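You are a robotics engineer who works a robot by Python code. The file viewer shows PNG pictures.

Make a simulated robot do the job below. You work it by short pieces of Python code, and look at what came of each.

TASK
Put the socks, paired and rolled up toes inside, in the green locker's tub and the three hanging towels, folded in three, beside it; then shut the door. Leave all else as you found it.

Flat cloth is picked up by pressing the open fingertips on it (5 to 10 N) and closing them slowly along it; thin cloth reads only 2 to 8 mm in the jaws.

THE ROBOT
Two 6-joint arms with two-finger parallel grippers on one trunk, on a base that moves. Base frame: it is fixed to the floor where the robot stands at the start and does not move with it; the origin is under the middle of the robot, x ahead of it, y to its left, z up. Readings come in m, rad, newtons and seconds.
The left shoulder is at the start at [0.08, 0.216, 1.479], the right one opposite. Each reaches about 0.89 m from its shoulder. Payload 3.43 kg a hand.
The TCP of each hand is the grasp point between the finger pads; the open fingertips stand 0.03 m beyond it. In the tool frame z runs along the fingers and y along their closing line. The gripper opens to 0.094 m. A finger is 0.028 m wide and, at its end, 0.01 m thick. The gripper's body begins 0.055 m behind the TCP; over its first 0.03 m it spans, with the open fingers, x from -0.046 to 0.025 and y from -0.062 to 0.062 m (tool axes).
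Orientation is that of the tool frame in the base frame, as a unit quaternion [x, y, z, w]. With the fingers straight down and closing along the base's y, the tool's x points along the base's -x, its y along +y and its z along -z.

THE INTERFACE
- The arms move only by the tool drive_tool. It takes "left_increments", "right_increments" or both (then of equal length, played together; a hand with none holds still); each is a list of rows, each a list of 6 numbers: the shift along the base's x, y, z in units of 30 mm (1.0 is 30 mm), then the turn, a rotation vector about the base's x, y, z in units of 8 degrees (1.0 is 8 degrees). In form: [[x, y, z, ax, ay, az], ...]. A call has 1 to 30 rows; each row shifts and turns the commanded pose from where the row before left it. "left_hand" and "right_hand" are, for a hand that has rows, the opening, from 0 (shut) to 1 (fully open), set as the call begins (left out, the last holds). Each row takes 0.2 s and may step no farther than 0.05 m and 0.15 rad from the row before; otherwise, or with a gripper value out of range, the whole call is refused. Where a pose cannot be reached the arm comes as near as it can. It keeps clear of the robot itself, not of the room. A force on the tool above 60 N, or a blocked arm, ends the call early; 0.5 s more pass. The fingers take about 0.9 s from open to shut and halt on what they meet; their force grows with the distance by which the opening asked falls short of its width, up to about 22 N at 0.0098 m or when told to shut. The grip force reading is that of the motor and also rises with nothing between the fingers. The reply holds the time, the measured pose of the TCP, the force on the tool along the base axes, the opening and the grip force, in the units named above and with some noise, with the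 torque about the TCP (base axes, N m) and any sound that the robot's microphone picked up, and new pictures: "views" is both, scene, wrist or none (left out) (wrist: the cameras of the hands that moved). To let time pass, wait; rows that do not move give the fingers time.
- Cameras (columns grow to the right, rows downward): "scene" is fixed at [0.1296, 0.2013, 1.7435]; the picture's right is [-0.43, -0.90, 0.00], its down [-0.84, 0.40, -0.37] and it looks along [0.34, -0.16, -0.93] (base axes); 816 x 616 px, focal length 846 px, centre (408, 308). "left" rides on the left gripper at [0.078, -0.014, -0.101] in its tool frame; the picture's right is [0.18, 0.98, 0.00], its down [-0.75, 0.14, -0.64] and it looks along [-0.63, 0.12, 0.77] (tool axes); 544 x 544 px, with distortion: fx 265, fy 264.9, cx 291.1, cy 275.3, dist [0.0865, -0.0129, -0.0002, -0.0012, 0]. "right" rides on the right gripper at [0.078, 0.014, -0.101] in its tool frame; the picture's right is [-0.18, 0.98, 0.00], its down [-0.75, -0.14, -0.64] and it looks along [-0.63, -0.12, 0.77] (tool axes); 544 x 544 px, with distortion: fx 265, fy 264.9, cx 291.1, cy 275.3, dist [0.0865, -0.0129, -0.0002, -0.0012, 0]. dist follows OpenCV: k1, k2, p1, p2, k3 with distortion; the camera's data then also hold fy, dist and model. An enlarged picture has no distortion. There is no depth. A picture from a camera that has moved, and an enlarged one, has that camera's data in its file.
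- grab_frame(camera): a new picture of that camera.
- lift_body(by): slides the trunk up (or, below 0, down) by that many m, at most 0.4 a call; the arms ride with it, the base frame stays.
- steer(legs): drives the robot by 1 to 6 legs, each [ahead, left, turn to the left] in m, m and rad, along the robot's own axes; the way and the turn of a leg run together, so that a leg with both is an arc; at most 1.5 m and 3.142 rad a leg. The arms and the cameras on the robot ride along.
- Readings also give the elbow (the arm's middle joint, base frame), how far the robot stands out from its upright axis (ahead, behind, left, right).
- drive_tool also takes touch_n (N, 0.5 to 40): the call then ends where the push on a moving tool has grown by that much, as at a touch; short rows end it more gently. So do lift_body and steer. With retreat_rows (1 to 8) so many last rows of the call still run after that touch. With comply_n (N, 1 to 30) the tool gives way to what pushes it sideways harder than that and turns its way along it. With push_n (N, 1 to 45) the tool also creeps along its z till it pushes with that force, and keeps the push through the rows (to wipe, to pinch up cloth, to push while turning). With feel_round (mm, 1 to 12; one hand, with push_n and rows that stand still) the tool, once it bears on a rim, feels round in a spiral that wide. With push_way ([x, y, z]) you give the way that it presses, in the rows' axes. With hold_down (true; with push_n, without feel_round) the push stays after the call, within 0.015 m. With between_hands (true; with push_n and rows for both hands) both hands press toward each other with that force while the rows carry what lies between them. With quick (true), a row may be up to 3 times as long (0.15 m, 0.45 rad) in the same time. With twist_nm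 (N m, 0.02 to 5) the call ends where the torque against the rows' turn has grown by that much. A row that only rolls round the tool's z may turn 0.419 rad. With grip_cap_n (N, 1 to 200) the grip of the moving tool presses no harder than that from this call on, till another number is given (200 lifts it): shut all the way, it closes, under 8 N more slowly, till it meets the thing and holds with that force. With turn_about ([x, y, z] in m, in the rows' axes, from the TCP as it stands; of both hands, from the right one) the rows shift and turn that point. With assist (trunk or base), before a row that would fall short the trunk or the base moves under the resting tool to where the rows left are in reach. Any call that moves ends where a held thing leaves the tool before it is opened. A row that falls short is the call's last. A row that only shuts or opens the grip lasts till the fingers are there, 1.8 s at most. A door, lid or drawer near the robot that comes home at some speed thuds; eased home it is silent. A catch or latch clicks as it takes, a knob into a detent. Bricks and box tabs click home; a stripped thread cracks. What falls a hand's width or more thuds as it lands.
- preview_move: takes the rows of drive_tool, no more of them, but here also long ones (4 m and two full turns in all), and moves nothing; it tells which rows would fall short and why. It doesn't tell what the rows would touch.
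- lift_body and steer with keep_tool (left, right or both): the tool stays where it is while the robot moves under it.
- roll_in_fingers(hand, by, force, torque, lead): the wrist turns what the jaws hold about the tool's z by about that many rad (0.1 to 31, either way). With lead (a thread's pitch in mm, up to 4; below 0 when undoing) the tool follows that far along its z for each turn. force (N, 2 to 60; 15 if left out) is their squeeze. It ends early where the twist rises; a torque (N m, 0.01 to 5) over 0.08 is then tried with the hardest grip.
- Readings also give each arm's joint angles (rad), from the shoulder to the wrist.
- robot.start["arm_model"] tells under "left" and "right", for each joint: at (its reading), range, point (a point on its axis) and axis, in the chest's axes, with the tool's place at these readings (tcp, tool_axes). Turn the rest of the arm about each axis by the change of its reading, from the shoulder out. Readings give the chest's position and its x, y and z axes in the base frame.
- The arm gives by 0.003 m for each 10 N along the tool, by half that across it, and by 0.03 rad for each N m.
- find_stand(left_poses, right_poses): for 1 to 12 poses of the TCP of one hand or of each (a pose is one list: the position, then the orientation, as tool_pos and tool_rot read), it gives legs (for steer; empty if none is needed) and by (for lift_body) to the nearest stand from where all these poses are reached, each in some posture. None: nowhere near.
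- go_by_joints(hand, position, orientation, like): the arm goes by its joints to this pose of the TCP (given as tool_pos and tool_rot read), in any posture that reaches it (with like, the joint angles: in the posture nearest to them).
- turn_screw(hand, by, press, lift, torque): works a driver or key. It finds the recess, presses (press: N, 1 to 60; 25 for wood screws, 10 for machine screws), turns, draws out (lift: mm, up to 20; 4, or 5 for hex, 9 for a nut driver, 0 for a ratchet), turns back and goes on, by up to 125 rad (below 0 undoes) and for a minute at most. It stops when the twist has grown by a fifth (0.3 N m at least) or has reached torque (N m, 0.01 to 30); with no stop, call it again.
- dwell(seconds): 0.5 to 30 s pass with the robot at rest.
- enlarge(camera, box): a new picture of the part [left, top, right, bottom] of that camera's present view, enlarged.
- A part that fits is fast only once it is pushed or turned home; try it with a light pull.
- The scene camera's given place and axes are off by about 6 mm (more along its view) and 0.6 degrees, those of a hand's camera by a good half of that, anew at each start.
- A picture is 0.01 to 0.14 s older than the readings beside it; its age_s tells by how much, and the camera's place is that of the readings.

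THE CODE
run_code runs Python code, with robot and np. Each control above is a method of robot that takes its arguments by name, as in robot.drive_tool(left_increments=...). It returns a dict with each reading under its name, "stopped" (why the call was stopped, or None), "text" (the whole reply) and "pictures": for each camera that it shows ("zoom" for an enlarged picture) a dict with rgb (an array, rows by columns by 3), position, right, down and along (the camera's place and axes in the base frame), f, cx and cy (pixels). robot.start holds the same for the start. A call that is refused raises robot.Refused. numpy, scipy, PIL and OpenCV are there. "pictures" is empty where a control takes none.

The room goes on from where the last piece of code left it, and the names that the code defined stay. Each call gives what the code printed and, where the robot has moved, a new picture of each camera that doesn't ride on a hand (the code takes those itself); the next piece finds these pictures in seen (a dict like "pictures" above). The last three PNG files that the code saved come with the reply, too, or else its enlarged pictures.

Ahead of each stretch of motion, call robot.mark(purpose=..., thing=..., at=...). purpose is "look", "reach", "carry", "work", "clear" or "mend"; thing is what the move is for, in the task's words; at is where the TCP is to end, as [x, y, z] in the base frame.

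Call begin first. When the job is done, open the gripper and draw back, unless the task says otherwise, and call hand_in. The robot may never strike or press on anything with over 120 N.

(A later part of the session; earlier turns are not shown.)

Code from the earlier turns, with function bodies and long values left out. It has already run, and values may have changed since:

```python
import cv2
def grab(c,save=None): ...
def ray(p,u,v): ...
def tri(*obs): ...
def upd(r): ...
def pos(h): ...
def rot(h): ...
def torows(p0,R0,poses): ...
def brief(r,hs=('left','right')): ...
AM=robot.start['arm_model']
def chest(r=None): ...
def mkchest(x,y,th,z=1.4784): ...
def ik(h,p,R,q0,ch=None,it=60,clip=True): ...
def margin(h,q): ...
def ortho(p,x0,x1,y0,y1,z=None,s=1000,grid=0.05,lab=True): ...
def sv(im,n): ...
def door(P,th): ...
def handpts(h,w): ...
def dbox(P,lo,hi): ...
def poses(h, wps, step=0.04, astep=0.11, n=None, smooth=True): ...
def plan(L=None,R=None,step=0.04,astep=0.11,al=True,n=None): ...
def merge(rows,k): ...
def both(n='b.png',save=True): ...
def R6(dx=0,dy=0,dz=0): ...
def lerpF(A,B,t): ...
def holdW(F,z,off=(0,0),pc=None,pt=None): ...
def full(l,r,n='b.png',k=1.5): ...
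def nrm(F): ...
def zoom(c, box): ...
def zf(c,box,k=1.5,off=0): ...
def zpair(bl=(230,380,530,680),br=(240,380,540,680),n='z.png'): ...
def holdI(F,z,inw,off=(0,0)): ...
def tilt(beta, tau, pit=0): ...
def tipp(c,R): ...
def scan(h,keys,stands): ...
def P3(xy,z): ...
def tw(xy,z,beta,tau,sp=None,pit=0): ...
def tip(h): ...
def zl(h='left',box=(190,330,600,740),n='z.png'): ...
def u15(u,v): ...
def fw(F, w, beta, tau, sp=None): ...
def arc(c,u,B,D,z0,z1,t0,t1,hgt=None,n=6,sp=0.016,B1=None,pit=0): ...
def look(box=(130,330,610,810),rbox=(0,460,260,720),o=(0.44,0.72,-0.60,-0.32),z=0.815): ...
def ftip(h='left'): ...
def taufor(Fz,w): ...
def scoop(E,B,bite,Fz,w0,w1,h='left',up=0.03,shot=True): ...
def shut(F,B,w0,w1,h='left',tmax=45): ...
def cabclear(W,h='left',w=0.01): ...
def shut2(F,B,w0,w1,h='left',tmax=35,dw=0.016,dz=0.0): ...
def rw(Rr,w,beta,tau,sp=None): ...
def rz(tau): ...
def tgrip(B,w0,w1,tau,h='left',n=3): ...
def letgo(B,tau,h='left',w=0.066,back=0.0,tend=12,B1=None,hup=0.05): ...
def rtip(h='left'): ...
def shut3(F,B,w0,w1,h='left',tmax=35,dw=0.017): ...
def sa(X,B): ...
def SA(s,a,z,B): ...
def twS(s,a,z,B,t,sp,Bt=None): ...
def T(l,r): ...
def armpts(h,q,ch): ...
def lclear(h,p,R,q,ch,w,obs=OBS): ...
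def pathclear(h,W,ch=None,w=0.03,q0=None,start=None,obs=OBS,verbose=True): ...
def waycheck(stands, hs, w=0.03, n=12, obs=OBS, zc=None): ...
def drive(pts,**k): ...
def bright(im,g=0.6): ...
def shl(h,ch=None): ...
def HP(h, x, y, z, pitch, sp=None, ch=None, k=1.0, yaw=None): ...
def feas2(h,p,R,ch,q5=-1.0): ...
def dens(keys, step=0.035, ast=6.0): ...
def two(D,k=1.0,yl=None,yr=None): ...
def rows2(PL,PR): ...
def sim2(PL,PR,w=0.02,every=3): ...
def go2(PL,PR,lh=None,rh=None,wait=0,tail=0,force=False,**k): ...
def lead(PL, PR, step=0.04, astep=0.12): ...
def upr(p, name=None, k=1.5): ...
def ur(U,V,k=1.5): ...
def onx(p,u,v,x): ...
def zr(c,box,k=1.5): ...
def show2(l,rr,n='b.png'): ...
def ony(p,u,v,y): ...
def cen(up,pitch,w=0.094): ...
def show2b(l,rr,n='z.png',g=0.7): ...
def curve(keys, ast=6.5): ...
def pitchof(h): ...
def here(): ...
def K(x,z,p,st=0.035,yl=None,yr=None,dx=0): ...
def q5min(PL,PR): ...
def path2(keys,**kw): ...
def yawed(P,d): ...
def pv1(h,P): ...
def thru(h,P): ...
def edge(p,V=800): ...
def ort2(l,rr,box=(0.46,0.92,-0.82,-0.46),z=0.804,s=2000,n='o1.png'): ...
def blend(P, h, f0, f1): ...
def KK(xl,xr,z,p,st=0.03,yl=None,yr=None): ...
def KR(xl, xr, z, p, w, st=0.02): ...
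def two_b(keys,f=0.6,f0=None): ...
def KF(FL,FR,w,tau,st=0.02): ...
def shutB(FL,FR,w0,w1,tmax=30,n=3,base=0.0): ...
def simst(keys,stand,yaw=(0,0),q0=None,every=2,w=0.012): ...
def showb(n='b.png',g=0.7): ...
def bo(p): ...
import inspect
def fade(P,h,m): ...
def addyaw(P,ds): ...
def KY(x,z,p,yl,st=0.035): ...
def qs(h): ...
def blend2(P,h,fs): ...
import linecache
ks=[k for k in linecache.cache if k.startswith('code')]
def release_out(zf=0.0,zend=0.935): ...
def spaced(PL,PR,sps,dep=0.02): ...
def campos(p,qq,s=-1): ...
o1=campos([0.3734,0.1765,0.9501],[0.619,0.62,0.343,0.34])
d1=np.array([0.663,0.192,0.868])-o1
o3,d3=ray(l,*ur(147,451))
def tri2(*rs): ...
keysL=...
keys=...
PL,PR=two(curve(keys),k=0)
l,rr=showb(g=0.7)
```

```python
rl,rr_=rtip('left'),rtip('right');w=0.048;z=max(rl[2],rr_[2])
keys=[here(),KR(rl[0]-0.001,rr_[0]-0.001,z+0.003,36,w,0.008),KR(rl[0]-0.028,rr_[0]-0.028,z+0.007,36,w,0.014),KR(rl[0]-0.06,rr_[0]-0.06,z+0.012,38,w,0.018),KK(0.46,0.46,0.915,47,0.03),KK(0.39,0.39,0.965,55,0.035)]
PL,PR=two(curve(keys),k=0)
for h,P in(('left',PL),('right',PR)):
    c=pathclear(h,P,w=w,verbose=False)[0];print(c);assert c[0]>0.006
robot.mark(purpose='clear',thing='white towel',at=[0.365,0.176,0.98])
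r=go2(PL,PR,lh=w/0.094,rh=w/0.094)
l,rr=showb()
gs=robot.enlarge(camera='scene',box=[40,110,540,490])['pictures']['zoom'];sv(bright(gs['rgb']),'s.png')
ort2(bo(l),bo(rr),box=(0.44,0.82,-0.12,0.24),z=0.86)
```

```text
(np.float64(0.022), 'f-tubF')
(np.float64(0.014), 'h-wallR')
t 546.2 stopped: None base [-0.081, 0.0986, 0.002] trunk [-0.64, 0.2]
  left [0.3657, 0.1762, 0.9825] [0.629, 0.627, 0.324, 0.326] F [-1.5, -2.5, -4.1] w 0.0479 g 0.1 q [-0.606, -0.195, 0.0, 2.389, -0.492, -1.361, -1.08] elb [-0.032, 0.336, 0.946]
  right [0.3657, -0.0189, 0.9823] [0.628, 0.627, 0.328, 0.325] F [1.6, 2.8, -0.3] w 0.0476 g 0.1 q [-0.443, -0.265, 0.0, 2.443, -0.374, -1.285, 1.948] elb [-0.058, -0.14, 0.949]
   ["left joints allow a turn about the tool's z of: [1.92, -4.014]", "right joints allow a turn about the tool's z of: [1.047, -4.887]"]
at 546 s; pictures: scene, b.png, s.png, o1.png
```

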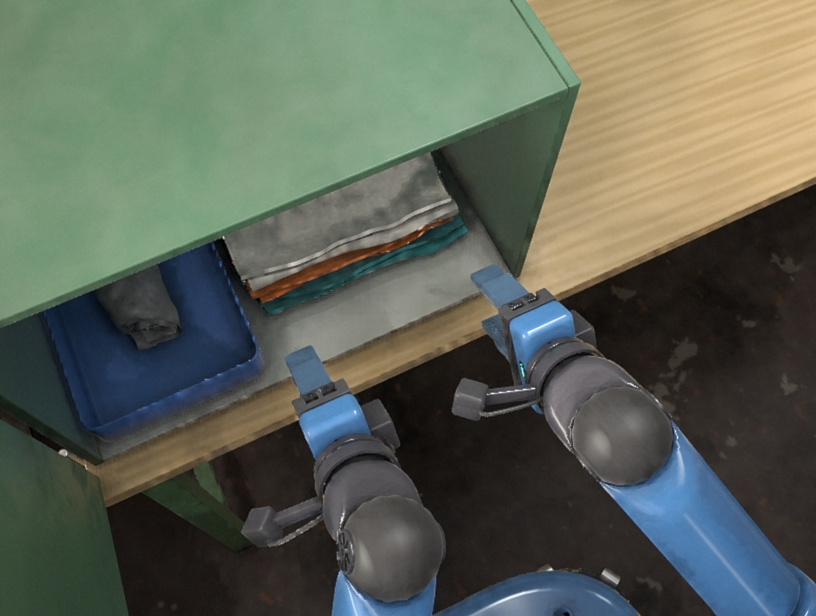

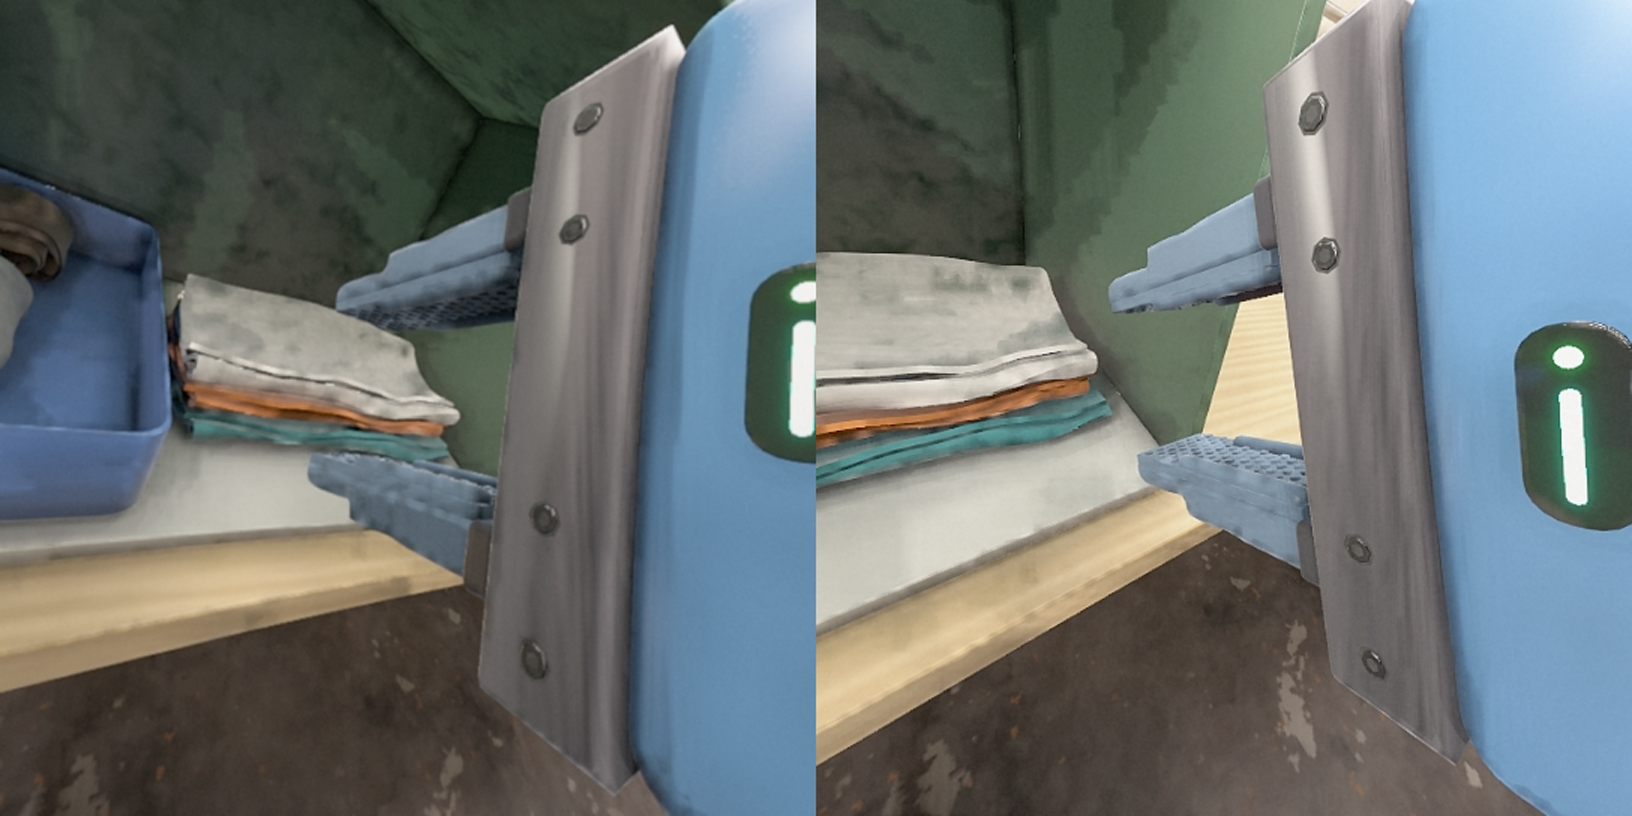

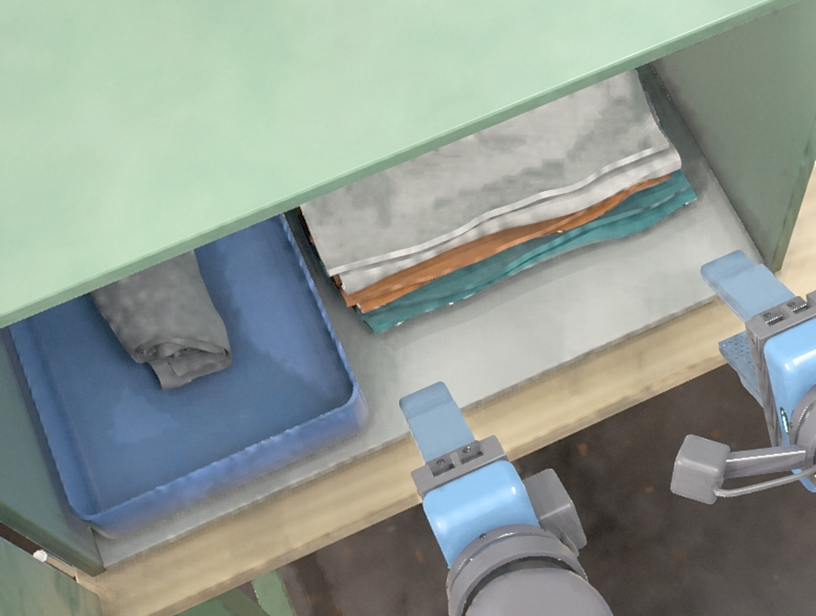

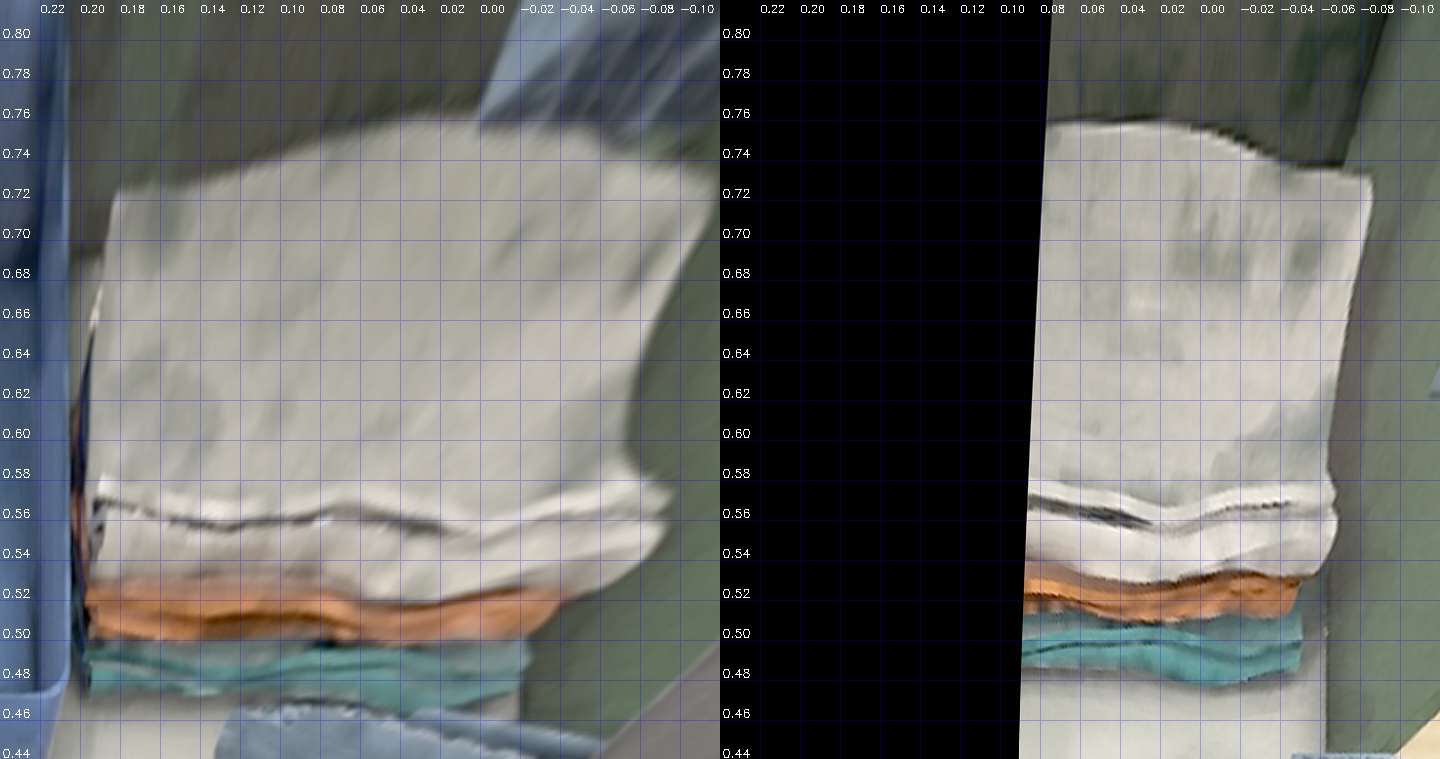

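```python
z1=zr('left',(0,160,480,480));z2=zr('right',(0,220,330,500))
a=np.rot90(z1['rgb'],1).copy();b=np.rot90(z2['rgb'],1).copy()
sv(np.hstack([cv2.resize(bright(a,0.7),(1050,700),interpolation=cv2.INTER_CUBIC),cv2.resize(bright(b,0.7),(825,700),interpolation=cv2.INTER_CUBIC)]),'z.png')
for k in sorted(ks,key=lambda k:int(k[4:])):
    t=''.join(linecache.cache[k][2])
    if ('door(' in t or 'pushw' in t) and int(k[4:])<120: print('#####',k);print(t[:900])
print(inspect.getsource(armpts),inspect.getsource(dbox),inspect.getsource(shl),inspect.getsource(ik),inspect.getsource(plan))
```

```text
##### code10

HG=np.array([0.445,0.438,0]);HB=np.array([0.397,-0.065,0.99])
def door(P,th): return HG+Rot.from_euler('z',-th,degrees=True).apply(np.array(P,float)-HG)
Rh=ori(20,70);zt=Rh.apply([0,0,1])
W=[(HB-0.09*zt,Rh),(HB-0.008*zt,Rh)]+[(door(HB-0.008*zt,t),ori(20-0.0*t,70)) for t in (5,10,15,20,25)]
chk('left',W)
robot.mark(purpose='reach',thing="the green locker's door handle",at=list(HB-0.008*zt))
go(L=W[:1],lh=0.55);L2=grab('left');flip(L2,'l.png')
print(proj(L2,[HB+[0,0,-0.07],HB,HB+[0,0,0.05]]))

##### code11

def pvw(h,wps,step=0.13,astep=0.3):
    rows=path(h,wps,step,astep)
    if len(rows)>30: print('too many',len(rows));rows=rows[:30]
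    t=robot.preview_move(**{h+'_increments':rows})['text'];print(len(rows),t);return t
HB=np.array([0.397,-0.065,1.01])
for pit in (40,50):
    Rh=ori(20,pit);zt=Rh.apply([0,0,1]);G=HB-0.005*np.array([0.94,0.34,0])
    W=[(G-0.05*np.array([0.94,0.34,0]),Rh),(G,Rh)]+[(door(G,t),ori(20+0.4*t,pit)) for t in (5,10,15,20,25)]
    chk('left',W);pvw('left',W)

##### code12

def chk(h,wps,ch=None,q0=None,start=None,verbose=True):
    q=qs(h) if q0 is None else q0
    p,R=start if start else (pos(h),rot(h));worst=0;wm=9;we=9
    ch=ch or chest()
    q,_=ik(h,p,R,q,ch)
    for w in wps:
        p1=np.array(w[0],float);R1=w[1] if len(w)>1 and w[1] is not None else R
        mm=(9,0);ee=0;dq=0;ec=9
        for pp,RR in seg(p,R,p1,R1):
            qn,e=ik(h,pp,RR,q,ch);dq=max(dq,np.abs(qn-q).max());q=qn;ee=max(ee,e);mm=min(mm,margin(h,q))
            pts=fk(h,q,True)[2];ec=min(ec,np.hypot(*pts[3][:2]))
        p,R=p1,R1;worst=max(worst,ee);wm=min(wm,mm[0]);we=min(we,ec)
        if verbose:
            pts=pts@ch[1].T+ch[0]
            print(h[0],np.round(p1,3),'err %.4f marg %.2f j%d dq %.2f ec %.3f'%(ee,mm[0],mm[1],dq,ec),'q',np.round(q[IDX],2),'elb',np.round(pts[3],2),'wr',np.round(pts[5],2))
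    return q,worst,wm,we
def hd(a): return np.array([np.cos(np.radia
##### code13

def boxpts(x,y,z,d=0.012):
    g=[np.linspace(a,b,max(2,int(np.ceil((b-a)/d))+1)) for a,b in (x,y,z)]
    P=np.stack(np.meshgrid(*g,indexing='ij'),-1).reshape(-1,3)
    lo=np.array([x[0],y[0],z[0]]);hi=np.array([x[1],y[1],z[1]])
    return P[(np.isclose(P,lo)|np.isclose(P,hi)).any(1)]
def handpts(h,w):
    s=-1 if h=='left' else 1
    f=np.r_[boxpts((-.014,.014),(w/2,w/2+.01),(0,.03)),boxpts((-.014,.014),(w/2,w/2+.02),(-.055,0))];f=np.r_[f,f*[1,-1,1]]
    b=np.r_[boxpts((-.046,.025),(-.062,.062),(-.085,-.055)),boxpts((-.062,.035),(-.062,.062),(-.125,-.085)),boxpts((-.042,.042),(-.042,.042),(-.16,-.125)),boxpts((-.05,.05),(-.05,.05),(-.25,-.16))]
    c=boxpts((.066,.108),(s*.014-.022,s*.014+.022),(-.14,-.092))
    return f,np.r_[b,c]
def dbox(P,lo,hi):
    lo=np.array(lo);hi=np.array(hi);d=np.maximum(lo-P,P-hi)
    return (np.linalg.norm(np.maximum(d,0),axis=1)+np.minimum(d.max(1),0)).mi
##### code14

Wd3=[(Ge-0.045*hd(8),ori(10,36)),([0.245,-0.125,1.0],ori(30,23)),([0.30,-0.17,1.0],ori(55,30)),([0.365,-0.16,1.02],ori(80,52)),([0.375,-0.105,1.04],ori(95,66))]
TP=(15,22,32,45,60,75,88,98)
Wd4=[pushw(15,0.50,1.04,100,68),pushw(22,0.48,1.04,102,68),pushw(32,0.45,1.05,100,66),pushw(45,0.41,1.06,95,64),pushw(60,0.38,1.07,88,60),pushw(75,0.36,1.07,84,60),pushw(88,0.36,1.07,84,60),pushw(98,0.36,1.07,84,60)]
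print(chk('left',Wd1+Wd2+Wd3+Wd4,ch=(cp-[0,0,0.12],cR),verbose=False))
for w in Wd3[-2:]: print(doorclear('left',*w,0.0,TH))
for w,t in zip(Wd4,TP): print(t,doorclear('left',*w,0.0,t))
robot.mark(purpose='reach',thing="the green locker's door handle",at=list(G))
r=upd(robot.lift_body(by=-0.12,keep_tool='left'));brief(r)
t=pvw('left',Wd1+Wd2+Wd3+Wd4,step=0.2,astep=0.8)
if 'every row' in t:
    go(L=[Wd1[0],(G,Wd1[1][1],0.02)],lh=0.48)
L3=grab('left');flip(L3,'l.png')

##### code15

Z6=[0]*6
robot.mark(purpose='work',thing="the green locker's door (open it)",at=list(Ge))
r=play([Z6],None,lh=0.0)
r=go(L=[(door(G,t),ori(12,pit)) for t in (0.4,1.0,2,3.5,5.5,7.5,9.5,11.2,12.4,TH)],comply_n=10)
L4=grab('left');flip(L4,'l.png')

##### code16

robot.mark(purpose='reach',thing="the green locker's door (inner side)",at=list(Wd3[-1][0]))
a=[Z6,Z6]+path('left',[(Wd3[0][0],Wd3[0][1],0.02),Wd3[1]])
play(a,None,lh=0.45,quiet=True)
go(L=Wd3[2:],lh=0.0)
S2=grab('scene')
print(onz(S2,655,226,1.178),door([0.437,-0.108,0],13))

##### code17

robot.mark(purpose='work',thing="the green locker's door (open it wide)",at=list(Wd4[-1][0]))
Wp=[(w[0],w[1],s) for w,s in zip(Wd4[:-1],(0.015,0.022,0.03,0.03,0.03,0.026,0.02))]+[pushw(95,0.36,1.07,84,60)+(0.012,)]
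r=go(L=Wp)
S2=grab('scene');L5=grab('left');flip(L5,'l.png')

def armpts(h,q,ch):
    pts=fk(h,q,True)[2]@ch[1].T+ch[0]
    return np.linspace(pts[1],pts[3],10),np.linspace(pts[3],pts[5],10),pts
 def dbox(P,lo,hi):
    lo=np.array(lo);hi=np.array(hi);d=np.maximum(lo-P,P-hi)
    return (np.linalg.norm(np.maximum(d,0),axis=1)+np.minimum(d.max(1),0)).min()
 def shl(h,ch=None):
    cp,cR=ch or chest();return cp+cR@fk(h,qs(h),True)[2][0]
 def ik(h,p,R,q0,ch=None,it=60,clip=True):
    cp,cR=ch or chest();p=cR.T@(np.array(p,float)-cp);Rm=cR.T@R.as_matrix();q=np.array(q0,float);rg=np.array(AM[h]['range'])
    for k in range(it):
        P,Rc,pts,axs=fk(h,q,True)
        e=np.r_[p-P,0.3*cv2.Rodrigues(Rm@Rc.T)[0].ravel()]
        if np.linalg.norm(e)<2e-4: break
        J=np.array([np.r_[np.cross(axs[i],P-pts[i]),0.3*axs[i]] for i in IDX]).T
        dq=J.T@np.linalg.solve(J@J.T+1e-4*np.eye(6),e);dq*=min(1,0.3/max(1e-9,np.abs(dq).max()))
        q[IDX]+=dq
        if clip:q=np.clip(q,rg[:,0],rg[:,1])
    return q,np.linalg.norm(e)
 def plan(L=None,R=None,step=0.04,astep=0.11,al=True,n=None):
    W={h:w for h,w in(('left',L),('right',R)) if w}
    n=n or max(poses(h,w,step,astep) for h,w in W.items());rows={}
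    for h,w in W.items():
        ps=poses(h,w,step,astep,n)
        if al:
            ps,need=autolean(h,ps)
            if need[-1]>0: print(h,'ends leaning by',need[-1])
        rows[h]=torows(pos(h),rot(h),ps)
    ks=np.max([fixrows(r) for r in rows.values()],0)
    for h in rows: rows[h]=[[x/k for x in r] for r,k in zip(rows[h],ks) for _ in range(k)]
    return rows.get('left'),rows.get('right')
at 546 s; pictures: z.png
```

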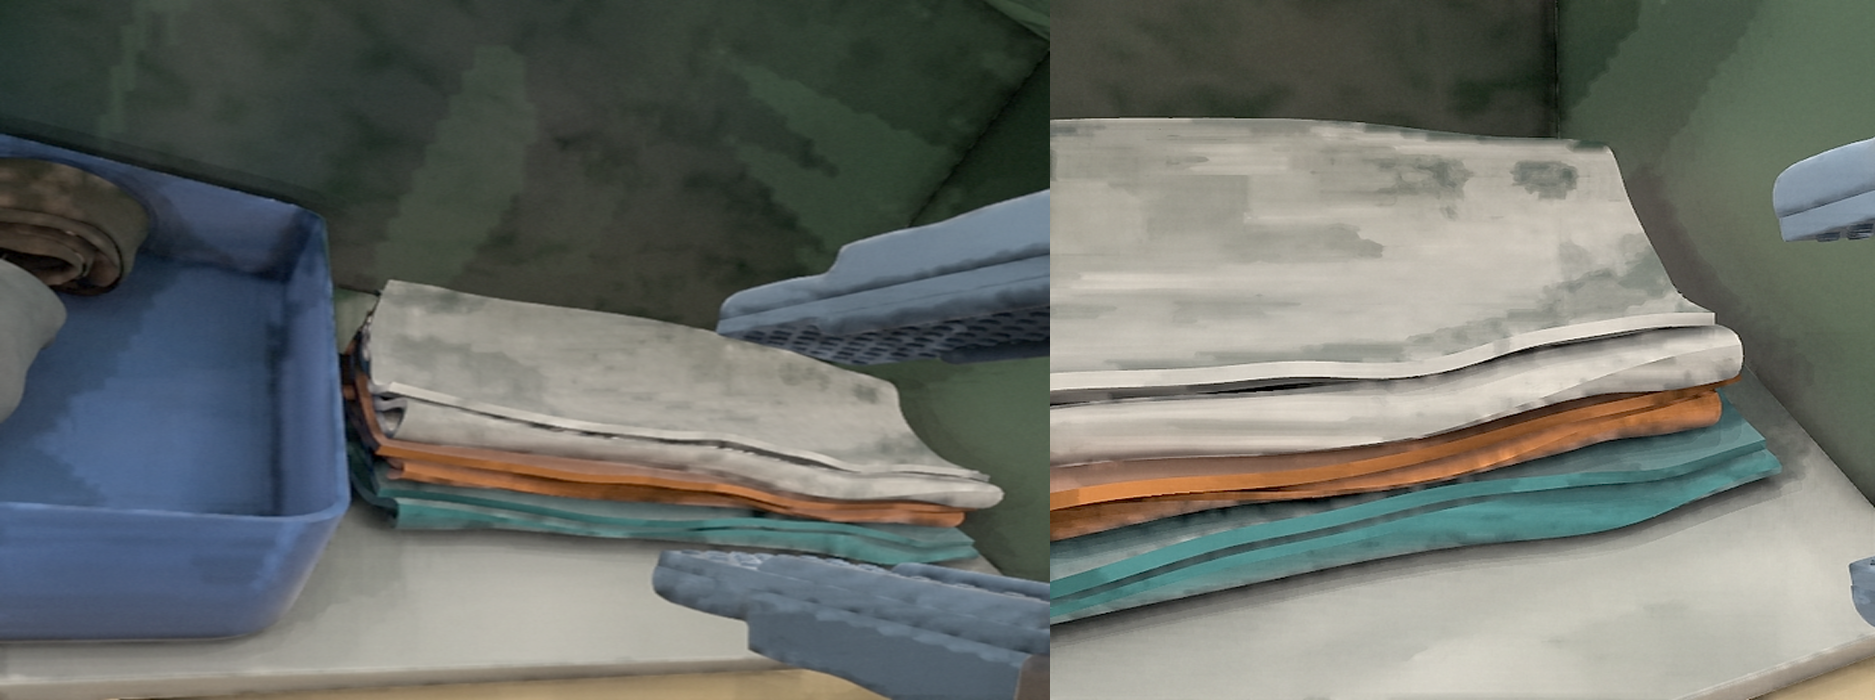

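```python
FP,BP=handpts('left',0.0)
DB=([.437,-.112,.8],[.455,.432,1.178]);HBX=([.391,-.071,.9],[.437,-.059,1.062]);LB=([.455,-.112,.8],[.86,.432,1.178])
def dpose(th,r,beta,tau,z=1.135,gap=0.0):
    R=tilt(beta,tau);lo,hi=0.0,0.12
    for _ in range(18):
        d=(lo+hi)/2;c=door([0.437-d,0.438-r,z],th);p=tipp(c,R)
        Q=door(R.apply(FP)+p,-th);ok=(Q[(Q[:,2]<1.178+0.004),0].max()<0.437-gap)
        if ok: hi=d
        else: lo=d
    return p,R
def dcheck(p,R,q,ch,th):
    ua,fa,pts=armpts('left',q,ch);B=R.apply(BP)+p;F=R.apply(FP)+p;o={}
    o['body']=min(dbox(door(B,-th),*DB),dbox(B,*LB));o['hnd']=dbox(door(np.r_[F,B],-th),*HBX)
    o['ua']=min(dbox(door(ua,-th),*DB),dbox(door(ua,-th),*HBX))-0.065;o['fa']=min(dbox(door(fa,-th),*DB),dbox(door(fa,-th),*HBX))-0.055
    return o,pts
def dplan(stand,zc,r=0.46,taus=(28,0,18),verbose=False,bk=1.0):
    ch=mkchest(*stand,zc);s=shl('left',ch);q=np.array([1.0,0.9,0,0.9,0,-1.4,-1.57]);worst={};out=[]
    for th in (95,85,75,65,55,45,35,25,15,7,0):
        c=door([0.42,0.438-r,0],th);az=np.degrees(np.arctan2(c[1]-s[1],c[0]-s[0]));tau=np.interp(th,[0,40,55,95],[taus[2],taus[1],taus[1],taus[0]])
        p,R=dpose(th,r,az,tau);q,e=ik('left',p,R,q,ch);o,pts=dcheck(p,R,q,ch,th);o['m']=margin('left',q)[0];o['e']=-e
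        for k,v in o.items(): worst[k]=min(worst.get(k,9),v)
        if verbose: print(th,np.round(p,3),'az %.0f tau %.0f'%(az,tau),{k:round(float(v),3) for k,v in o.items()},np.round(q,2),np.round(pts[3],2))
    return {k:round(float(v),3) for k,v in worst.items()}
for stand in [(-0.10,-0.50,0),(-0.10,-0.46,0.3),(-0.10,-0.44,0.45),(-0.09,-0.42,0.6)]:
    for zc in (1.3087,1.40,1.48):
        for r_,taus in ((0.46,(28,0,18)),(0.46,(28,12,20))):
            print(stand,zc,r_,taus,dplan(stand,zc,r_,taus))
```

```text
(-0.1, -0.5, 0) 1.3087 0.46 (28, 0, 18) {'body': 0.014, 'hnd': 0.072, 'ua': -0.05, 'fa': -0.04, 'm': 0.0, 'e': -0.471}
(-0.1, -0.5, 0) 1.3087 0.46 (28, 12, 20) {'body': 0.014, 'hnd': 0.072, 'ua': -0.043, 'fa': -0.033, 'm': 0.0, 'e': -0.392}
(-0.1, -0.5, 0) 1.4 0.46 (28, 0, 18) {'body': 0.014, 'hnd': 0.072, 'ua': 0.002, 'fa': -0.007, 'm': 0.0, 'e': -0.32}
(-0.1, -0.5, 0) 1.4 0.46 (28, 12, 20) {'body': 0.014, 'hnd': 0.072, 'ua': 0.04, 'fa': 0.014, 'm': 0.0, 'e': -0.234}
(-0.1, -0.5, 0) 1.48 0.46 (28, 0, 18) {'body': 0.014, 'hnd': 0.072, 'ua': 0.077, 'fa': 0.038, 'm': 0.0, 'e': -1.055}
(-0.1, -0.5, 0) 1.48 0.46 (28, 12, 20) {'body': 0.014, 'hnd': 0.072, 'ua': 0.096, 'fa': 0.054, 'm': 0.0, 'e': -1.069}
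(-0.1, -0.46, 0.3) 1.3087 0.46 (28, 0, 18) {'body': 0.016, 'hnd': 0.072, 'ua': -0.041, 'fa': -0.031, 'm': 0.0, 'e': -0.409}
(-0.1, -0.46, 0.3) 1.3087 0.46 (28, 12, 20) {'body': 0.016, 'hnd': 0.072, 'ua': -0.036, 'fa': -0.027, 'm': 0.0, 'e': -0.397}
(-0.1, -0.46, 0.3) 1.4 0.46 (28, 0, 18) {'body': 0.016, 'hnd': 0.072, 'ua': -0.004, 'fa': -0.011, 'm': 0.0, 'e': -0.343}
(-0.1, -0.46, 0.3) 1.4 0.46 (28, 12, 20) {'body': 0.016, 'hnd': 0.072, 'ua': 0.035, 'fa': 0.009, 'm': 0.0, 'e': -0.248}
(-0.1, -0.46, 0.3) 1.48 0.46 (28, 0, 18) {'body': 0.016, 'hnd': 0.072, 'ua': 0.068, 'fa': 0.03, 'm': 0.0, 'e': -0.175}
(-0.1, -0.46, 0.3) 1.48 0.46 (28, 12, 20) {'body': 0.016, 'hnd': 0.072, 'ua': 0.111, 'fa': 0.047, 'm': 0.0, 'e': -0.1}
(-0.1, -0.44, 0.45) 1.3087 0.46 (28, 0, 18) {'body': 0.015, 'hnd': 0.072, 'ua': -0.048, 'fa': -0.038, 'm': 0.0, 'e': -0.43}
(-0.1, -0.44, 0.45) 1.3087 0.46 (28, 12, 20) {'body': 0.015, 'hnd': 0.072, 'ua': -0.045, 'fa': -0.035, 'm': 0.0, 'e': -0.393}
(-0.1, -0.44, 0.45) 1.4 0.46 (28, 0, 18) {'body': 0.015, 'hnd': 0.072, 'ua': -0.001, 'fa': -0.008, 'm': 0.0, 'e': -0.323}
(-0.1, -0.44, 0.45) 1.4 0.46 (28, 12, 20) {'body': 0.015, 'hnd': 0.072, 'ua': 0.038, 'fa': 0.012, 'm': 0.0, 'e': -0.235}
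(-0.1, -0.44, 0.45) 1.48 0.46 (28, 0, 18) {'body': 0.015, 'hnd': 0.072, 'ua': 0.071, 'fa': 0.032, 'm': 0.0, 'e': -0.174}
(-0.1, -0.44, 0.45) 1.48 0.46 (28, 12, 20) {'body': 0.015, 'hnd': 0.072, 'ua': 0.114, 'fa': 0.05, 'm': 0.0, 'e': -0.099}
(-0.09, -0.42, 0.6) 1.3087 0.46 (28, 0, 18) {'body': 0.015, 'hnd': 0.072, 'ua': -0.05, 'fa': -0.043, 'm': 0.0, 'e': -0.447}
(-0.09, -0.42, 0.6) 1.3087 0.46 (28, 12, 20) {'body': 0.015, 'hnd': 0.072, 'ua': -0.039, 'fa': -0.029, 'm': 0.0, 'e': -0.393}
(-0.09, -0.42, 0.6) 1.4 0.46 (28, 0, 18) {'body': 0.015, 'hnd': 0.072, 'ua': 0.003, 'fa': -0.006, 'm': 0.0, 'e': -0.318}
(-0.09, -0.42, 0.6) 1.4 0.46 (28, 12, 20) {'body': 0.015, 'hnd': 0.072, 'ua': 0.042, 'fa': 0.015, 'm': 0.0, 'e': -0.231}
(-0.09, -0.42, 0.6) 1.48 0.46 (28, 0, 18) {'body': 0.015, 'hnd': 0.072, 'ua': 0.074, 'fa': 0.034, 'm': 0.0, 'e': -0.173}
(-0.09, -0.42, 0.6) 1.48 0.46 (28, 12, 20) {'body': 0.015, 'hnd': 0.072, 'ua': 0.117, 'fa': 0.052, 'm': 0.0, 'e': -0.098}
at 546 s; pictures: none, as the robot has not moved
```

```python
print(AM['left']['range'])
print(dplan((-0.10,-0.46,0.3),1.48,0.46,(28,12,20),True))
print(dplan((-0.10,-0.46,0.3),1.48,0.46,(32,28,28),True))
```

```text
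[[-1.8675, 1.8675], [-1.15192, 2.16421], [0.0, 0.0], [0.03491, 2.56563], [-2.86234, 2.86234], [-2.00713, 2.00713], [-3.00197, 3.00197]]
95 [-0.01   0.519  1.161] az 84 tau 28 {'body': 0.016, 'hnd': 0.072, 'ua': 0.336, 'fa': 0.116, 'm': 0.563, 'e': -0.0} [ 1.17  1.09  0.    0.6   0.   -1.19 -1.57] [-0.05  0.11  1.34]
85 [-0.019  0.435  1.162] az 84 tau 24 {'body': 0.019, 'hnd': 0.072, 'ua': 0.275, 'fa': 0.119, 'm': 0.42, 'e': -0.0} [ 1.17  0.78  0.    1.22  0.   -1.59 -1.58] [-0.06  0.05  1.25]
75 [-0.013  0.354  1.163] az 82 tau 20 {'body': 0.02, 'hnd': 0.073, 'ua': 0.218, 'fa': 0.107, 'm': 0.175, 'e': -0.0} [ 1.15  0.61  0.    1.57  0.01 -1.83 -1.59] [-0.06  0.01  1.2 ]
65 [0.008 0.275 1.164] az 78 tau 16 {'body': 0.022, 'hnd': 0.073, 'ua': 0.167, 'fa': 0.082, 'm': 0.0, 'e': -0.009} [ 1.09  0.47  0.    1.84  0.01 -2.01 -1.59] [-0.05 -0.04  1.17]
55 [0.045 0.199 1.164] az 72 tau 12 {'body': 0.027, 'hnd': 0.074, 'ua': 0.125, 'fa': 0.056, 'm': 0.0, 'e': -0.072} [ 0.97  0.37  0.    2.04  0.01 -2.01 -1.59] [-0.04 -0.07  1.16]
45 [0.095 0.129 1.164] az 62 tau 12 {'body': 0.027, 'hnd': 0.075, 'ua': 0.111, 'fa': 0.047, 'm': 0.0, 'e': -0.099} [ 0.8   0.28  0.    2.21  0.   -2.01 -1.58] [-0.03 -0.11  1.14]
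35 [0.158 0.069 1.164] az 51 tau 13 {'body': 0.026, 'hnd': 0.075, 'ua': 0.121, 'fa': 0.055, 'm': 0.0, 'e': -0.1} [ 0.58  0.24  0.    2.27 -0.   -2.01 -1.57] [-0.01 -0.14  1.14]
25 [0.221 0.027 1.164] az 40 tau 15 {'body': 0.026, 'hnd': 0.074, 'ua': 0.154, 'fa': 0.08, 'm': 0.0, 'e': -0.078} [ 0.39  0.24  0.    2.24  0.   -2.01 -1.57] [ 0.01 -0.15  1.14]
15 [ 0.294 -0.004  1.164] az 31 tau 17 {'body': 0.036, 'hnd': 0.073, 'ua': 0.2, 'fa': 0.11, 'm': 0.0, 'e': -0.043} [ 0.24  0.31  0.    2.11  0.   -2.01 -1.57] [ 0.04 -0.16  1.15]
7 [ 0.357 -0.02   1.163] az 25 tau 19 {'body': 0.04, 'hnd': 0.073, 'ua': 0.228, 'fa': 0.13, 'm': 0.0, 'e': -0.007} [ 0.14  0.4   0.    1.95 -0.   -2.01 -1.57] [ 0.07 -0.16  1.16]
0 [ 0.413 -0.026  1.163] az 22 tau 20 {'body': 0.043, 'hnd': 0.073, 'ua': 0.257, 'fa': 0.141, 'm': 0.083, 'e': -0.0} [ 0.09  0.49  0.    1.78 -0.   -1.92 -1.57] [ 0.1  -0.15  1.18]
{'body': 0.016, 'hnd': 0.072, 'ua': 0.111, 'fa': 0.047, 'm': 0.0, 'e': -0.1}
95 [-0.01   0.521  1.16 ] az 84 tau 32 {'body': 0.013, 'hnd': 0.071, 'ua': 0.336, 'fa': 0.111, 'm': 0.684, 'e': -0.0} [ 1.17  1.01  0.    0.72  0.   -1.17 -1.57] [-0.05  0.09  1.32]
85 [-0.02   0.442  1.161] az 84 tau 31 {'body': 0.01, 'hnd': 0.071, 'ua': 0.286, 'fa': 0.111, 'm': 0.531, 'e': -0.0} [ 1.17  0.72  0.    1.29  0.01 -1.48 -1.58] [-0.06  0.04  1.23]
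75 [-0.017  0.361  1.161] az 82 tau 30 {'body': 0.005, 'hnd': 0.071, 'ua': 0.241, 'fa': 0.104, 'm': 0.341, 'e': -0.0} [ 1.16  0.52  0.    1.67  0.01 -1.67 -1.59] [-0.06 -0.02  1.18]
65 [0.002 0.279 1.161] az 78 tau 29 {'body': 0.001, 'hnd': 0.071, 'ua': 0.205, 'fa': 0.087, 'm': 0.198, 'e': -0.0} [ 1.11  0.35  0.    1.96  0.02 -1.81 -1.6 ] [-0.06 -0.07  1.15]
55 [0.037 0.2   1.161] az 72 tau 28 {'body': 0.003, 'hnd': 0.072, 'ua': 0.181, 'fa': 0.072, 'm': 0.093, 'e': -0.0} [ 1.    0.2   0.    2.2   0.03 -1.91 -1.61] [-0.06 -0.12  1.13]
45 [0.088 0.125 1.161] az 62 tau 28 {'body': 0.003, 'hnd': 0.073, 'ua': 0.178, 'fa': 0.073, 'm': 0.049, 'e': -0.0} [ 0.82  0.09  0.    2.36  0.02 -1.96 -1.59] [-0.06 -0.17  1.12]
35 [0.154 0.063 1.161] az 51 tau 28 {'body': 0.007, 'hnd': 0.074, 'ua': 0.187, 'fa': 0.08, 'm': 0.039, 'e': -0.0} [ 0.58  0.05  0.    2.41 -0.   -1.97 -1.56] [-0.05 -0.19  1.12]
25 [0.218 0.022 1.161] az 40 tau 28 {'body': 0.015, 'hnd': 0.072, 'ua': 0.208, 'fa': 0.1, 'm': 0.049, 'e': -0.0} [ 0.39  0.09  0.    2.36 -0.   -1.96 -1.57] [-0.03 -0.19  1.12]
15 [ 0.29  -0.007  1.161] az 31 tau 28 {'body': 0.032, 'hnd': 0.071, 'ua': 0.237, 'fa': 0.123, 'm': 0.085, 'e': -0.0} [ 0.23  0.18  0.    2.23 -0.   -1.92 -1.57] [ 0.   -0.18  1.13]
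7 [ 0.353 -0.022  1.161] az 25 tau 28 {'body': 0.04, 'hnd': 0.071, 'ua': 0.255, 'fa': 0.139, 'm': 0.14, 'e': -0.0} [ 0.14  0.29  0.    2.06 -0.   -1.87 -1.57] [ 0.04 -0.17  1.14]
0 [ 0.41  -0.027  1.161] az 22 tau 28 {'body': 0.044, 'hnd': 0.071, 'ua': 0.277, 'fa': 0.146, 'm': 0.209, 'e': -0.0} [ 0.09  0.41  0.    1.88 -0.   -1.8  -1.57] [ 0.08 -0.16  1.16]
{'body': 0.001, 'hnd': 0.071, 'ua': 0.178, 'fa': 0.072, 'm': 0.039, 'e': -0.0}
at 546 s; pictures: none, as the robot has not moved
```

```python
def dplan(stand,zc,r=0.46,taus=(28,0,18),verbose=False,z=1.143,ths=(95,80,65,55,45,35,25,12,0)):
    ch=mkchest(*stand,zc);s=shl('left',ch);q=np.array([1.0,0.9,0,0.9,0,-1.4,-1.57]);worst={};out=[]
    for th in ths:
        c=door([0.42,0.438-r,0],th);az=np.degrees(np.arctan2(c[1]-s[1],c[0]-s[0]));tau=np.interp(th,[0,35,55,95],[taus[2],taus[1],taus[1],taus[0]])
        p,R=dpose(th,r,az,tau,z);q,e=ik('left',p,R,q,ch);o,pts=dcheck(p,R,q,ch,th);o['m']=margin('left',q)[0];o['e']=-e
        for k,v in o.items(): worst[k]=min(worst.get(k,9),v)
        if verbose: print(th,np.round(p,3),'az %.0f tau %.0f'%(az,tau),{k:round(float(v),3) for k,v in o.items()},np.round(q,2),np.round(pts[3],2))
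    return {k:round(float(v),3) for k,v in worst.items()}
for stand in [(-0.10,-0.49,0.0),(-0.10,-0.48,0.3),(-0.10,-0.47,0.5)]:
    for r_ in (0.34,0.40):
        for tm in (18,24):
            print(stand,r_,tm,dplan(stand,1.50,r_,(32,tm,22)))
```

```text
(-0.1, -0.49, 0.0) 0.34 18 {'body': 0.02, 'hnd': 0.15, 'ua': 0.026, 'fa': 0.018, 'm': 0.0, 'e': -1.084}
(-0.1, -0.49, 0.0) 0.34 24 {'body': 0.014, 'hnd': 0.147, 'ua': 0.037, 'fa': 0.018, 'm': 0.0, 'e': -1.093}
(-0.1, -0.49, 0.0) 0.4 18 {'body': 0.022, 'hnd': 0.111, 'ua': 0.054, 'fa': 0.028, 'm': 0.0, 'e': -1.065}
(-0.1, -0.49, 0.0) 0.4 24 {'body': 0.015, 'hnd': 0.111, 'ua': 0.067, 'fa': 0.037, 'm': 0.0, 'e': -1.076}
(-0.1, -0.48, 0.3) 0.34 18 {'body': 0.017, 'hnd': 0.151, 'ua': 0.067, 'fa': 0.029, 'm': 0.049, 'e': -0.012}
(-0.1, -0.48, 0.3) 0.34 24 {'body': 0.014, 'hnd': 0.146, 'ua': 0.086, 'fa': 0.034, 'm': 0.141, 'e': -0.012}
(-0.1, -0.48, 0.3) 0.4 18 {'body': 0.019, 'hnd': 0.111, 'ua': 0.106, 'fa': 0.044, 'm': 0.0, 'e': -0.015}
(-0.1, -0.48, 0.3) 0.4 24 {'body': 0.014, 'hnd': 0.111, 'ua': 0.128, 'fa': 0.052, 'm': 0.064, 'e': -0.0}
(-0.1, -0.47, 0.5) 0.34 18 {'body': 0.015, 'hnd': 0.151, 'ua': 0.072, 'fa': 0.036, 'm': 0.087, 'e': -0.014}
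(-0.1, -0.47, 0.5) 0.34 24 {'body': 0.012, 'hnd': 0.145, 'ua': 0.09, 'fa': 0.038, 'm': 0.177, 'e': -0.014}
(-0.1, -0.47, 0.5) 0.4 18 {'body': 0.018, 'hnd': 0.111, 'ua': 0.077, 'fa': 0.044, 'm': 0.0, 'e': -1.082}
(-0.1, -0.47, 0.5) 0.4 24 {'body': 0.014, 'hnd': 0.111, 'ua': 0.089, 'fa': 0.048, 'm': 0.0, 'e': -1.092}
at 546 s; pictures: none, as the robot has not moved
```

```python
for stand in [(-0.10,-0.455,0.35),(-0.10,-0.44,0.35),(-0.10,-0.47,0.35)]:
    for zc in (1.47,1.50):
        for r_,t95 in ((0.35,34),(0.37,38)):
            print(stand,zc,r_,t95,dplan(stand,zc,r_,(t95,25,22)))
print(dplan((-0.10,-0.455,0.35),1.50,0.36,(35,25,22),True))
waycheck([(-0.10,-0.455,0.35)],{h:(pos(h),rot(h),qs(h)) for h in('left','right')},n=30,w=0.048)
```

```text
(-0.1, -0.455, 0.35) 1.47 0.35 34 {'body': 0.012, 'hnd': 0.141, 'ua': 0.075, 'fa': 0.016, 'm': 0.04, 'e': -0.0}
(-0.1, -0.455, 0.35) 1.47 0.37 38 {'body': 0.009, 'hnd': 0.134, 'ua': 0.088, 'fa': 0.021, 'm': 0.012, 'e': -0.0}
(-0.1, -0.455, 0.35) 1.5 0.35 34 {'body': 0.012, 'hnd': 0.141, 'ua': 0.091, 'fa': 0.031, 'm': 0.125, 'e': -0.0}
(-0.1, -0.455, 0.35) 1.5 0.37 38 {'body': 0.009, 'hnd': 0.134, 'ua': 0.106, 'fa': 0.037, 'm': 0.1, 'e': -0.0}
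(-0.1, -0.44, 0.35) 1.47 0.35 34 {'body': 0.012, 'hnd': 0.141, 'ua': 0.071, 'fa': 0.012, 'm': 0.024, 'e': -0.0}
(-0.1, -0.44, 0.35) 1.47 0.37 38 {'body': 0.009, 'hnd': 0.133, 'ua': 0.084, 'fa': 0.018, 'm': 0.0, 'e': -0.001}
(-0.1, -0.44, 0.35) 1.5 0.35 34 {'body': 0.012, 'hnd': 0.141, 'ua': 0.088, 'fa': 0.027, 'm': 0.111, 'e': -0.0}
(-0.1, -0.44, 0.35) 1.5 0.37 38 {'body': 0.009, 'hnd': 0.133, 'ua': 0.103, 'fa': 0.034, 'm': 0.088, 'e': -0.0}
(-0.1, -0.47, 0.35) 1.47 0.35 34 {'body': 0.012, 'hnd': 0.141, 'ua': 0.079, 'fa': 0.019, 'm': 0.057, 'e': -0.0}
(-0.1, -0.47, 0.35) 1.47 0.37 38 {'body': 0.009, 'hnd': 0.134, 'ua': 0.092, 'fa': 0.024, 'm': 0.028, 'e': -0.0}
(-0.1, -0.47, 0.35) 1.5 0.35 34 {'body': 0.012, 'hnd': 0.141, 'ua': 0.095, 'fa': 0.034, 'm': 0.14, 'e': -0.0}
(-0.1, -0.47, 0.35) 1.5 0.37 38 {'body': 0.009, 'hnd': 0.134, 'ua': 0.109, 'fa': 0.04, 'm': 0.114, 'e': -0.0}
95 [0.087 0.508 1.168] az 75 tau 35 {'body': 0.016, 'hnd': 0.143, 'ua': 0.345, 'fa': 0.116, 'm': 0.715, 'e': -0.0} [ 0.97  0.97  0.    0.75  0.01 -1.11 -1.58] [-0.02  0.08  1.33]
80 [0.077 0.413 1.169] az 74 tau 31 {'body': 0.012, 'hnd': 0.142, 'ua': 0.26, 'fa': 0.117, 'm': 0.531, 'e': -0.0} [ 0.96  0.67  0.    1.35  0.01 -1.48 -1.59] [-0.03  0.02  1.24]
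65 [0.094 0.316 1.17 ] az 69 tau 28 {'body': 0.012, 'hnd': 0.138, 'ua': 0.169, 'fa': 0.093, 'm': 0.291, 'e': -0.0} [ 0.88  0.48  0.    1.72  0.02 -1.72 -1.6 ] [-0.03 -0.04  1.2 ]
55 [0.122 0.253 1.17 ] az 64 tau 25 {'body': 0.016, 'hnd': 0.139, 'ua': 0.119, 'fa': 0.056, 'm': 0.172, 'e': -0.0} [ 0.79  0.39  0.    1.88  0.01 -1.84 -1.59] [-0.03 -0.07  1.18]
45 [0.162 0.194 1.17 ] az 57 tau 25 {'body': 0.016, 'hnd': 0.138, 'ua': 0.099, 'fa': 0.033, 'm': 0.127, 'e': -0.0} [ 0.67  0.32  0.    2.    0.01 -1.88 -1.58] [-0.02 -0.1   1.17]
35 [0.212 0.146 1.17 ] az 50 tau 25 {'body': 0.016, 'hnd': 0.139, 'ua': 0.105, 'fa': 0.04, 'm': 0.114, 'e': -0.0} [ 0.52  0.3   0.    2.03 -0.   -1.89 -1.57] [-0.01 -0.12  1.16]
25 [0.262 0.114 1.17 ] az 43 tau 24 {'body': 0.019, 'hnd': 0.138, 'ua': 0.138, 'fa': 0.078, 'm': 0.112, 'e': -0.0} [ 0.4   0.33  0.    1.99 -0.   -1.89 -1.57] [ 0.01 -0.12  1.17]
12 [0.337 0.084 1.171] az 35 tau 23 {'body': 0.039, 'hnd': 0.141, 'ua': 0.207, 'fa': 0.131, 'm': 0.151, 'e': -0.0} [ 0.27  0.43  0.    1.83 -0.   -1.86 -1.57] [ 0.05 -0.12  1.19]
0 [0.412 0.072 1.171] az 30 tau 22 {'body': 0.048, 'hnd': 0.143, 'ua': 0.268, 'fa': 0.149, 'm': 0.237, 'e': -0.0} [ 0.18  0.58  0.    1.58 -0.   -1.77 -1.57] [ 0.1  -0.11  1.22]
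{'body': 0.012, 'hnd': 0.138, 'ua': 0.099, 'fa': 0.033, 'm': 0.112, 'e': -0.0}
[-0.1   -0.455  0.35 ] {'left': (np.float64(0.059), 'ua-door2'), 'right': (np.float64(0.041), 'f-wallR')} {'left': array([ 0.293, -0.23 ,  0.982]), 'right': array([ 0.36 , -0.413,  0.982])}
at 546 s; pictures: none, as the robot has not moved
```

```python
robot.mark(purpose='reach',thing="the green locker's door",at=[0.087,0.53,1.168])
r=drive([(-0.095,-0.46,0.35)])
if not r['stopped']:
    r=upd(robot.lift_body(by=0.19));brief(r)
print(chest(),shl('left'),tip('left'),tip('right'))
s=grab('scene')
sv(ortho(s,0.0,0.6,0.30,0.70,z=0.81,s=1500,grid=0.05),'o1.png')
```

```text
t 550.2 stopped: None base [-0.1066, -0.4598, 0.343] trunk [-0.64, 0.2]
  left [0.2961, -0.2346, 0.9823] [0.513, 0.725, 0.374, 0.266] F [2.1, -1.4, -4.7] w 0.0479 g 0.0 q [-0.604, -0.194, 0.0, 2.388, -0.49, -1.361, -1.08] elb [-0.132, -0.218, 0.946]
  right [0.3605, -0.4192, 0.9819] [0.512, 0.723, 0.379, 0.267] F [-1.1, 4.0, -0.5] w 0.0476 g 0.2 q [-0.443, -0.269, 0.0, 2.442, -0.374, -1.279, 1.95] elb [0.002, -0.676, 0.95]
t 553.1 stopped: None base [-0.1066, -0.46, 0.343] trunk [-0.83, 0.01]
  left [0.2964, -0.2355, 1.1723] [0.514, 0.725, 0.374, 0.266] F [-0.2, -1.0, -5.2] w 0.0479 g 0.0 q [-0.602, -0.194, 0.0, 2.388, -0.49, -1.36, -1.082] elb [-0.131, -0.218, 1.136]
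  right [0.3608, -0.4206, 1.1714] [0.512, 0.723, 0.379, 0.266] F [-0.3, 2.6, -1.0] w 0.0476 g 0.1 q [-0.442, -0.269, 0.0, 2.442, -0.372, -1.278, 1.95] elb [0.001, -0.676, 1.139]
(array([-0.1027, -0.4568,  1.4985]), array([[ 0.9429, -0.333 ,  0.0001],
       [ 0.333 ,  0.9429,  0.    ],
       [-0.0001,  0.    ,  1.    ]])) [-0.0992 -0.227   1.6006] [ 0.3195 -0.2274  1.1549] [ 0.384  -0.4123  1.1543]
at 553 s; pictures: scene, o1.png
```

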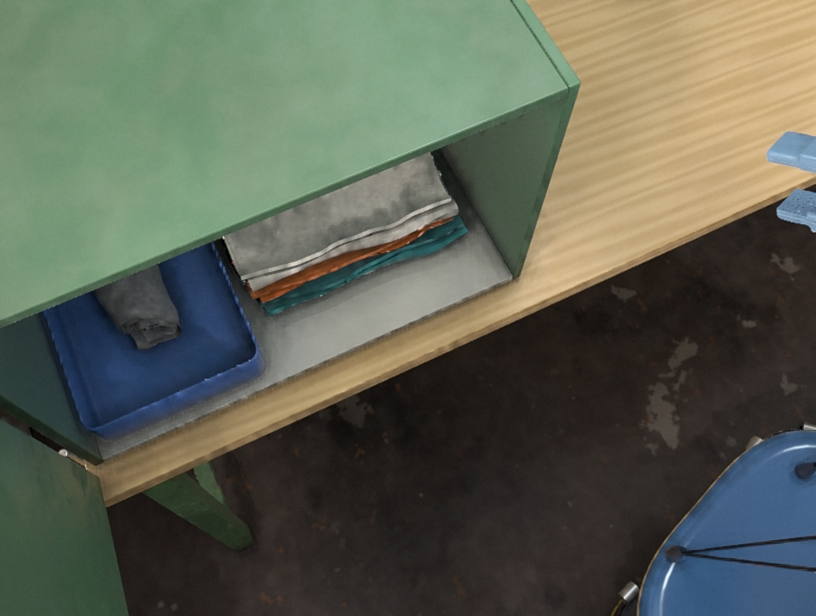

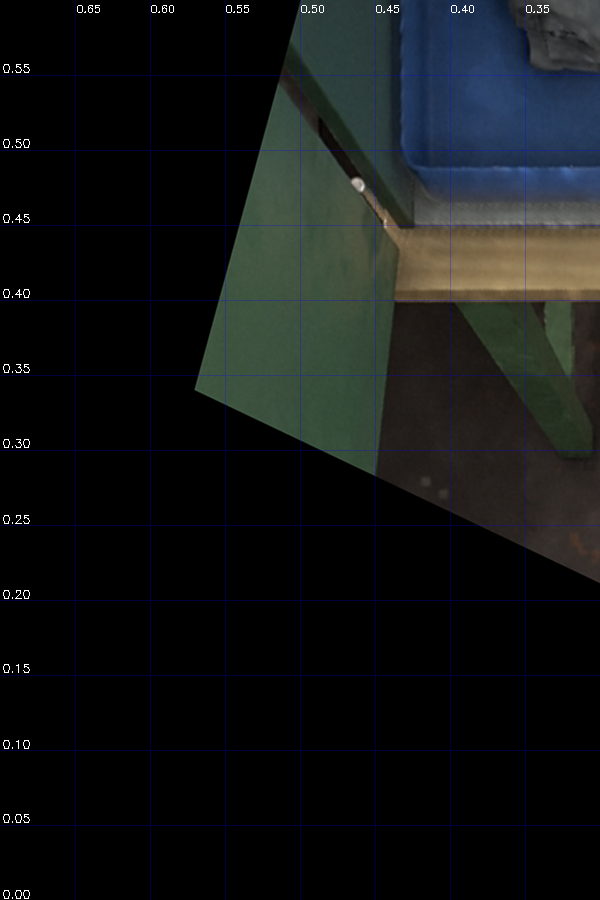

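```python
ch=chest();s0=shl('left');RD_=0.355
def azof(c): return np.degrees(np.arctan2(c[1]-s0[1],c[0]-s0[0]))
def dp(th,gap=0.0,z=1.143):
    c=door([0.42,0.438-RD_,0],th);tau=np.interp(th,[0,35,55,96],[22,25,25,35])
    return dpose(th,RD_,azof(c),tau,z,gap)
pH,RH=dp(96,0.022);cH=pH+0.03*RH.apply([0,0,1]);print('hook tip',cH)
def W_(c,tau,st=0.04): R=tilt(azof(c),tau);return (tipp(c,R),R,st)
WA=[W_([0.27,0.02,1.205],44),W_([0.16,0.28,1.24],37),(pH+[-0.010,-0.040,0.080],RH,0.035)]
PA=poses('left',WA);q=qs('left')
for i,(p,R) in enumerate(PA):
    q,e=ik('left',p,R,q,ch);o,pts=dcheck(p,R,q,ch,96)
    if i%3==0 or i==len(PA)-1: print(np.round(p+0.03*R.apply([0,0,1]),3),'e %.3f m %.2f'%(e,margin('left',q)[0]),{k:round(float(v),3) for k,v in o.items()},'fing %.3f'%dbox(door(R.apply(FP)+p,-96),*DB))
for th,g in [(96,0.022)]+[(t,0) for t in (96,80,65,55,45,35,25,12,0)]:
    p,R=dp(th,g);q,e=ik('left',p,R,q,ch);o,pts=dcheck(p,R,q,ch,th);print(th,np.round(p,3),'e %.3f m %.2f'%(e,margin('left',q)[0]),{k:round(float(v),3) for k,v in o.items()})
full_=PA+[(pH,RH)]+[dp(t) for t in np.arange(96,-1,-6)]
rows=torows(pos('left'),rot('left'),full_);print(len(rows),robot.preview_move(left_increments=merge(rows,2))['text'])
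```

```text
hook tip [0.1001 0.5525 1.143 ]
Traceback (most recent call last):
  File "code234", line 10, in <module>
    for i,(p,R) in enumerate(PA):
                   ~~~~~~~~~^^^^
TypeError: 'int' object is not iterable
at 553 s; pictures: none, as the robot has not moved
```

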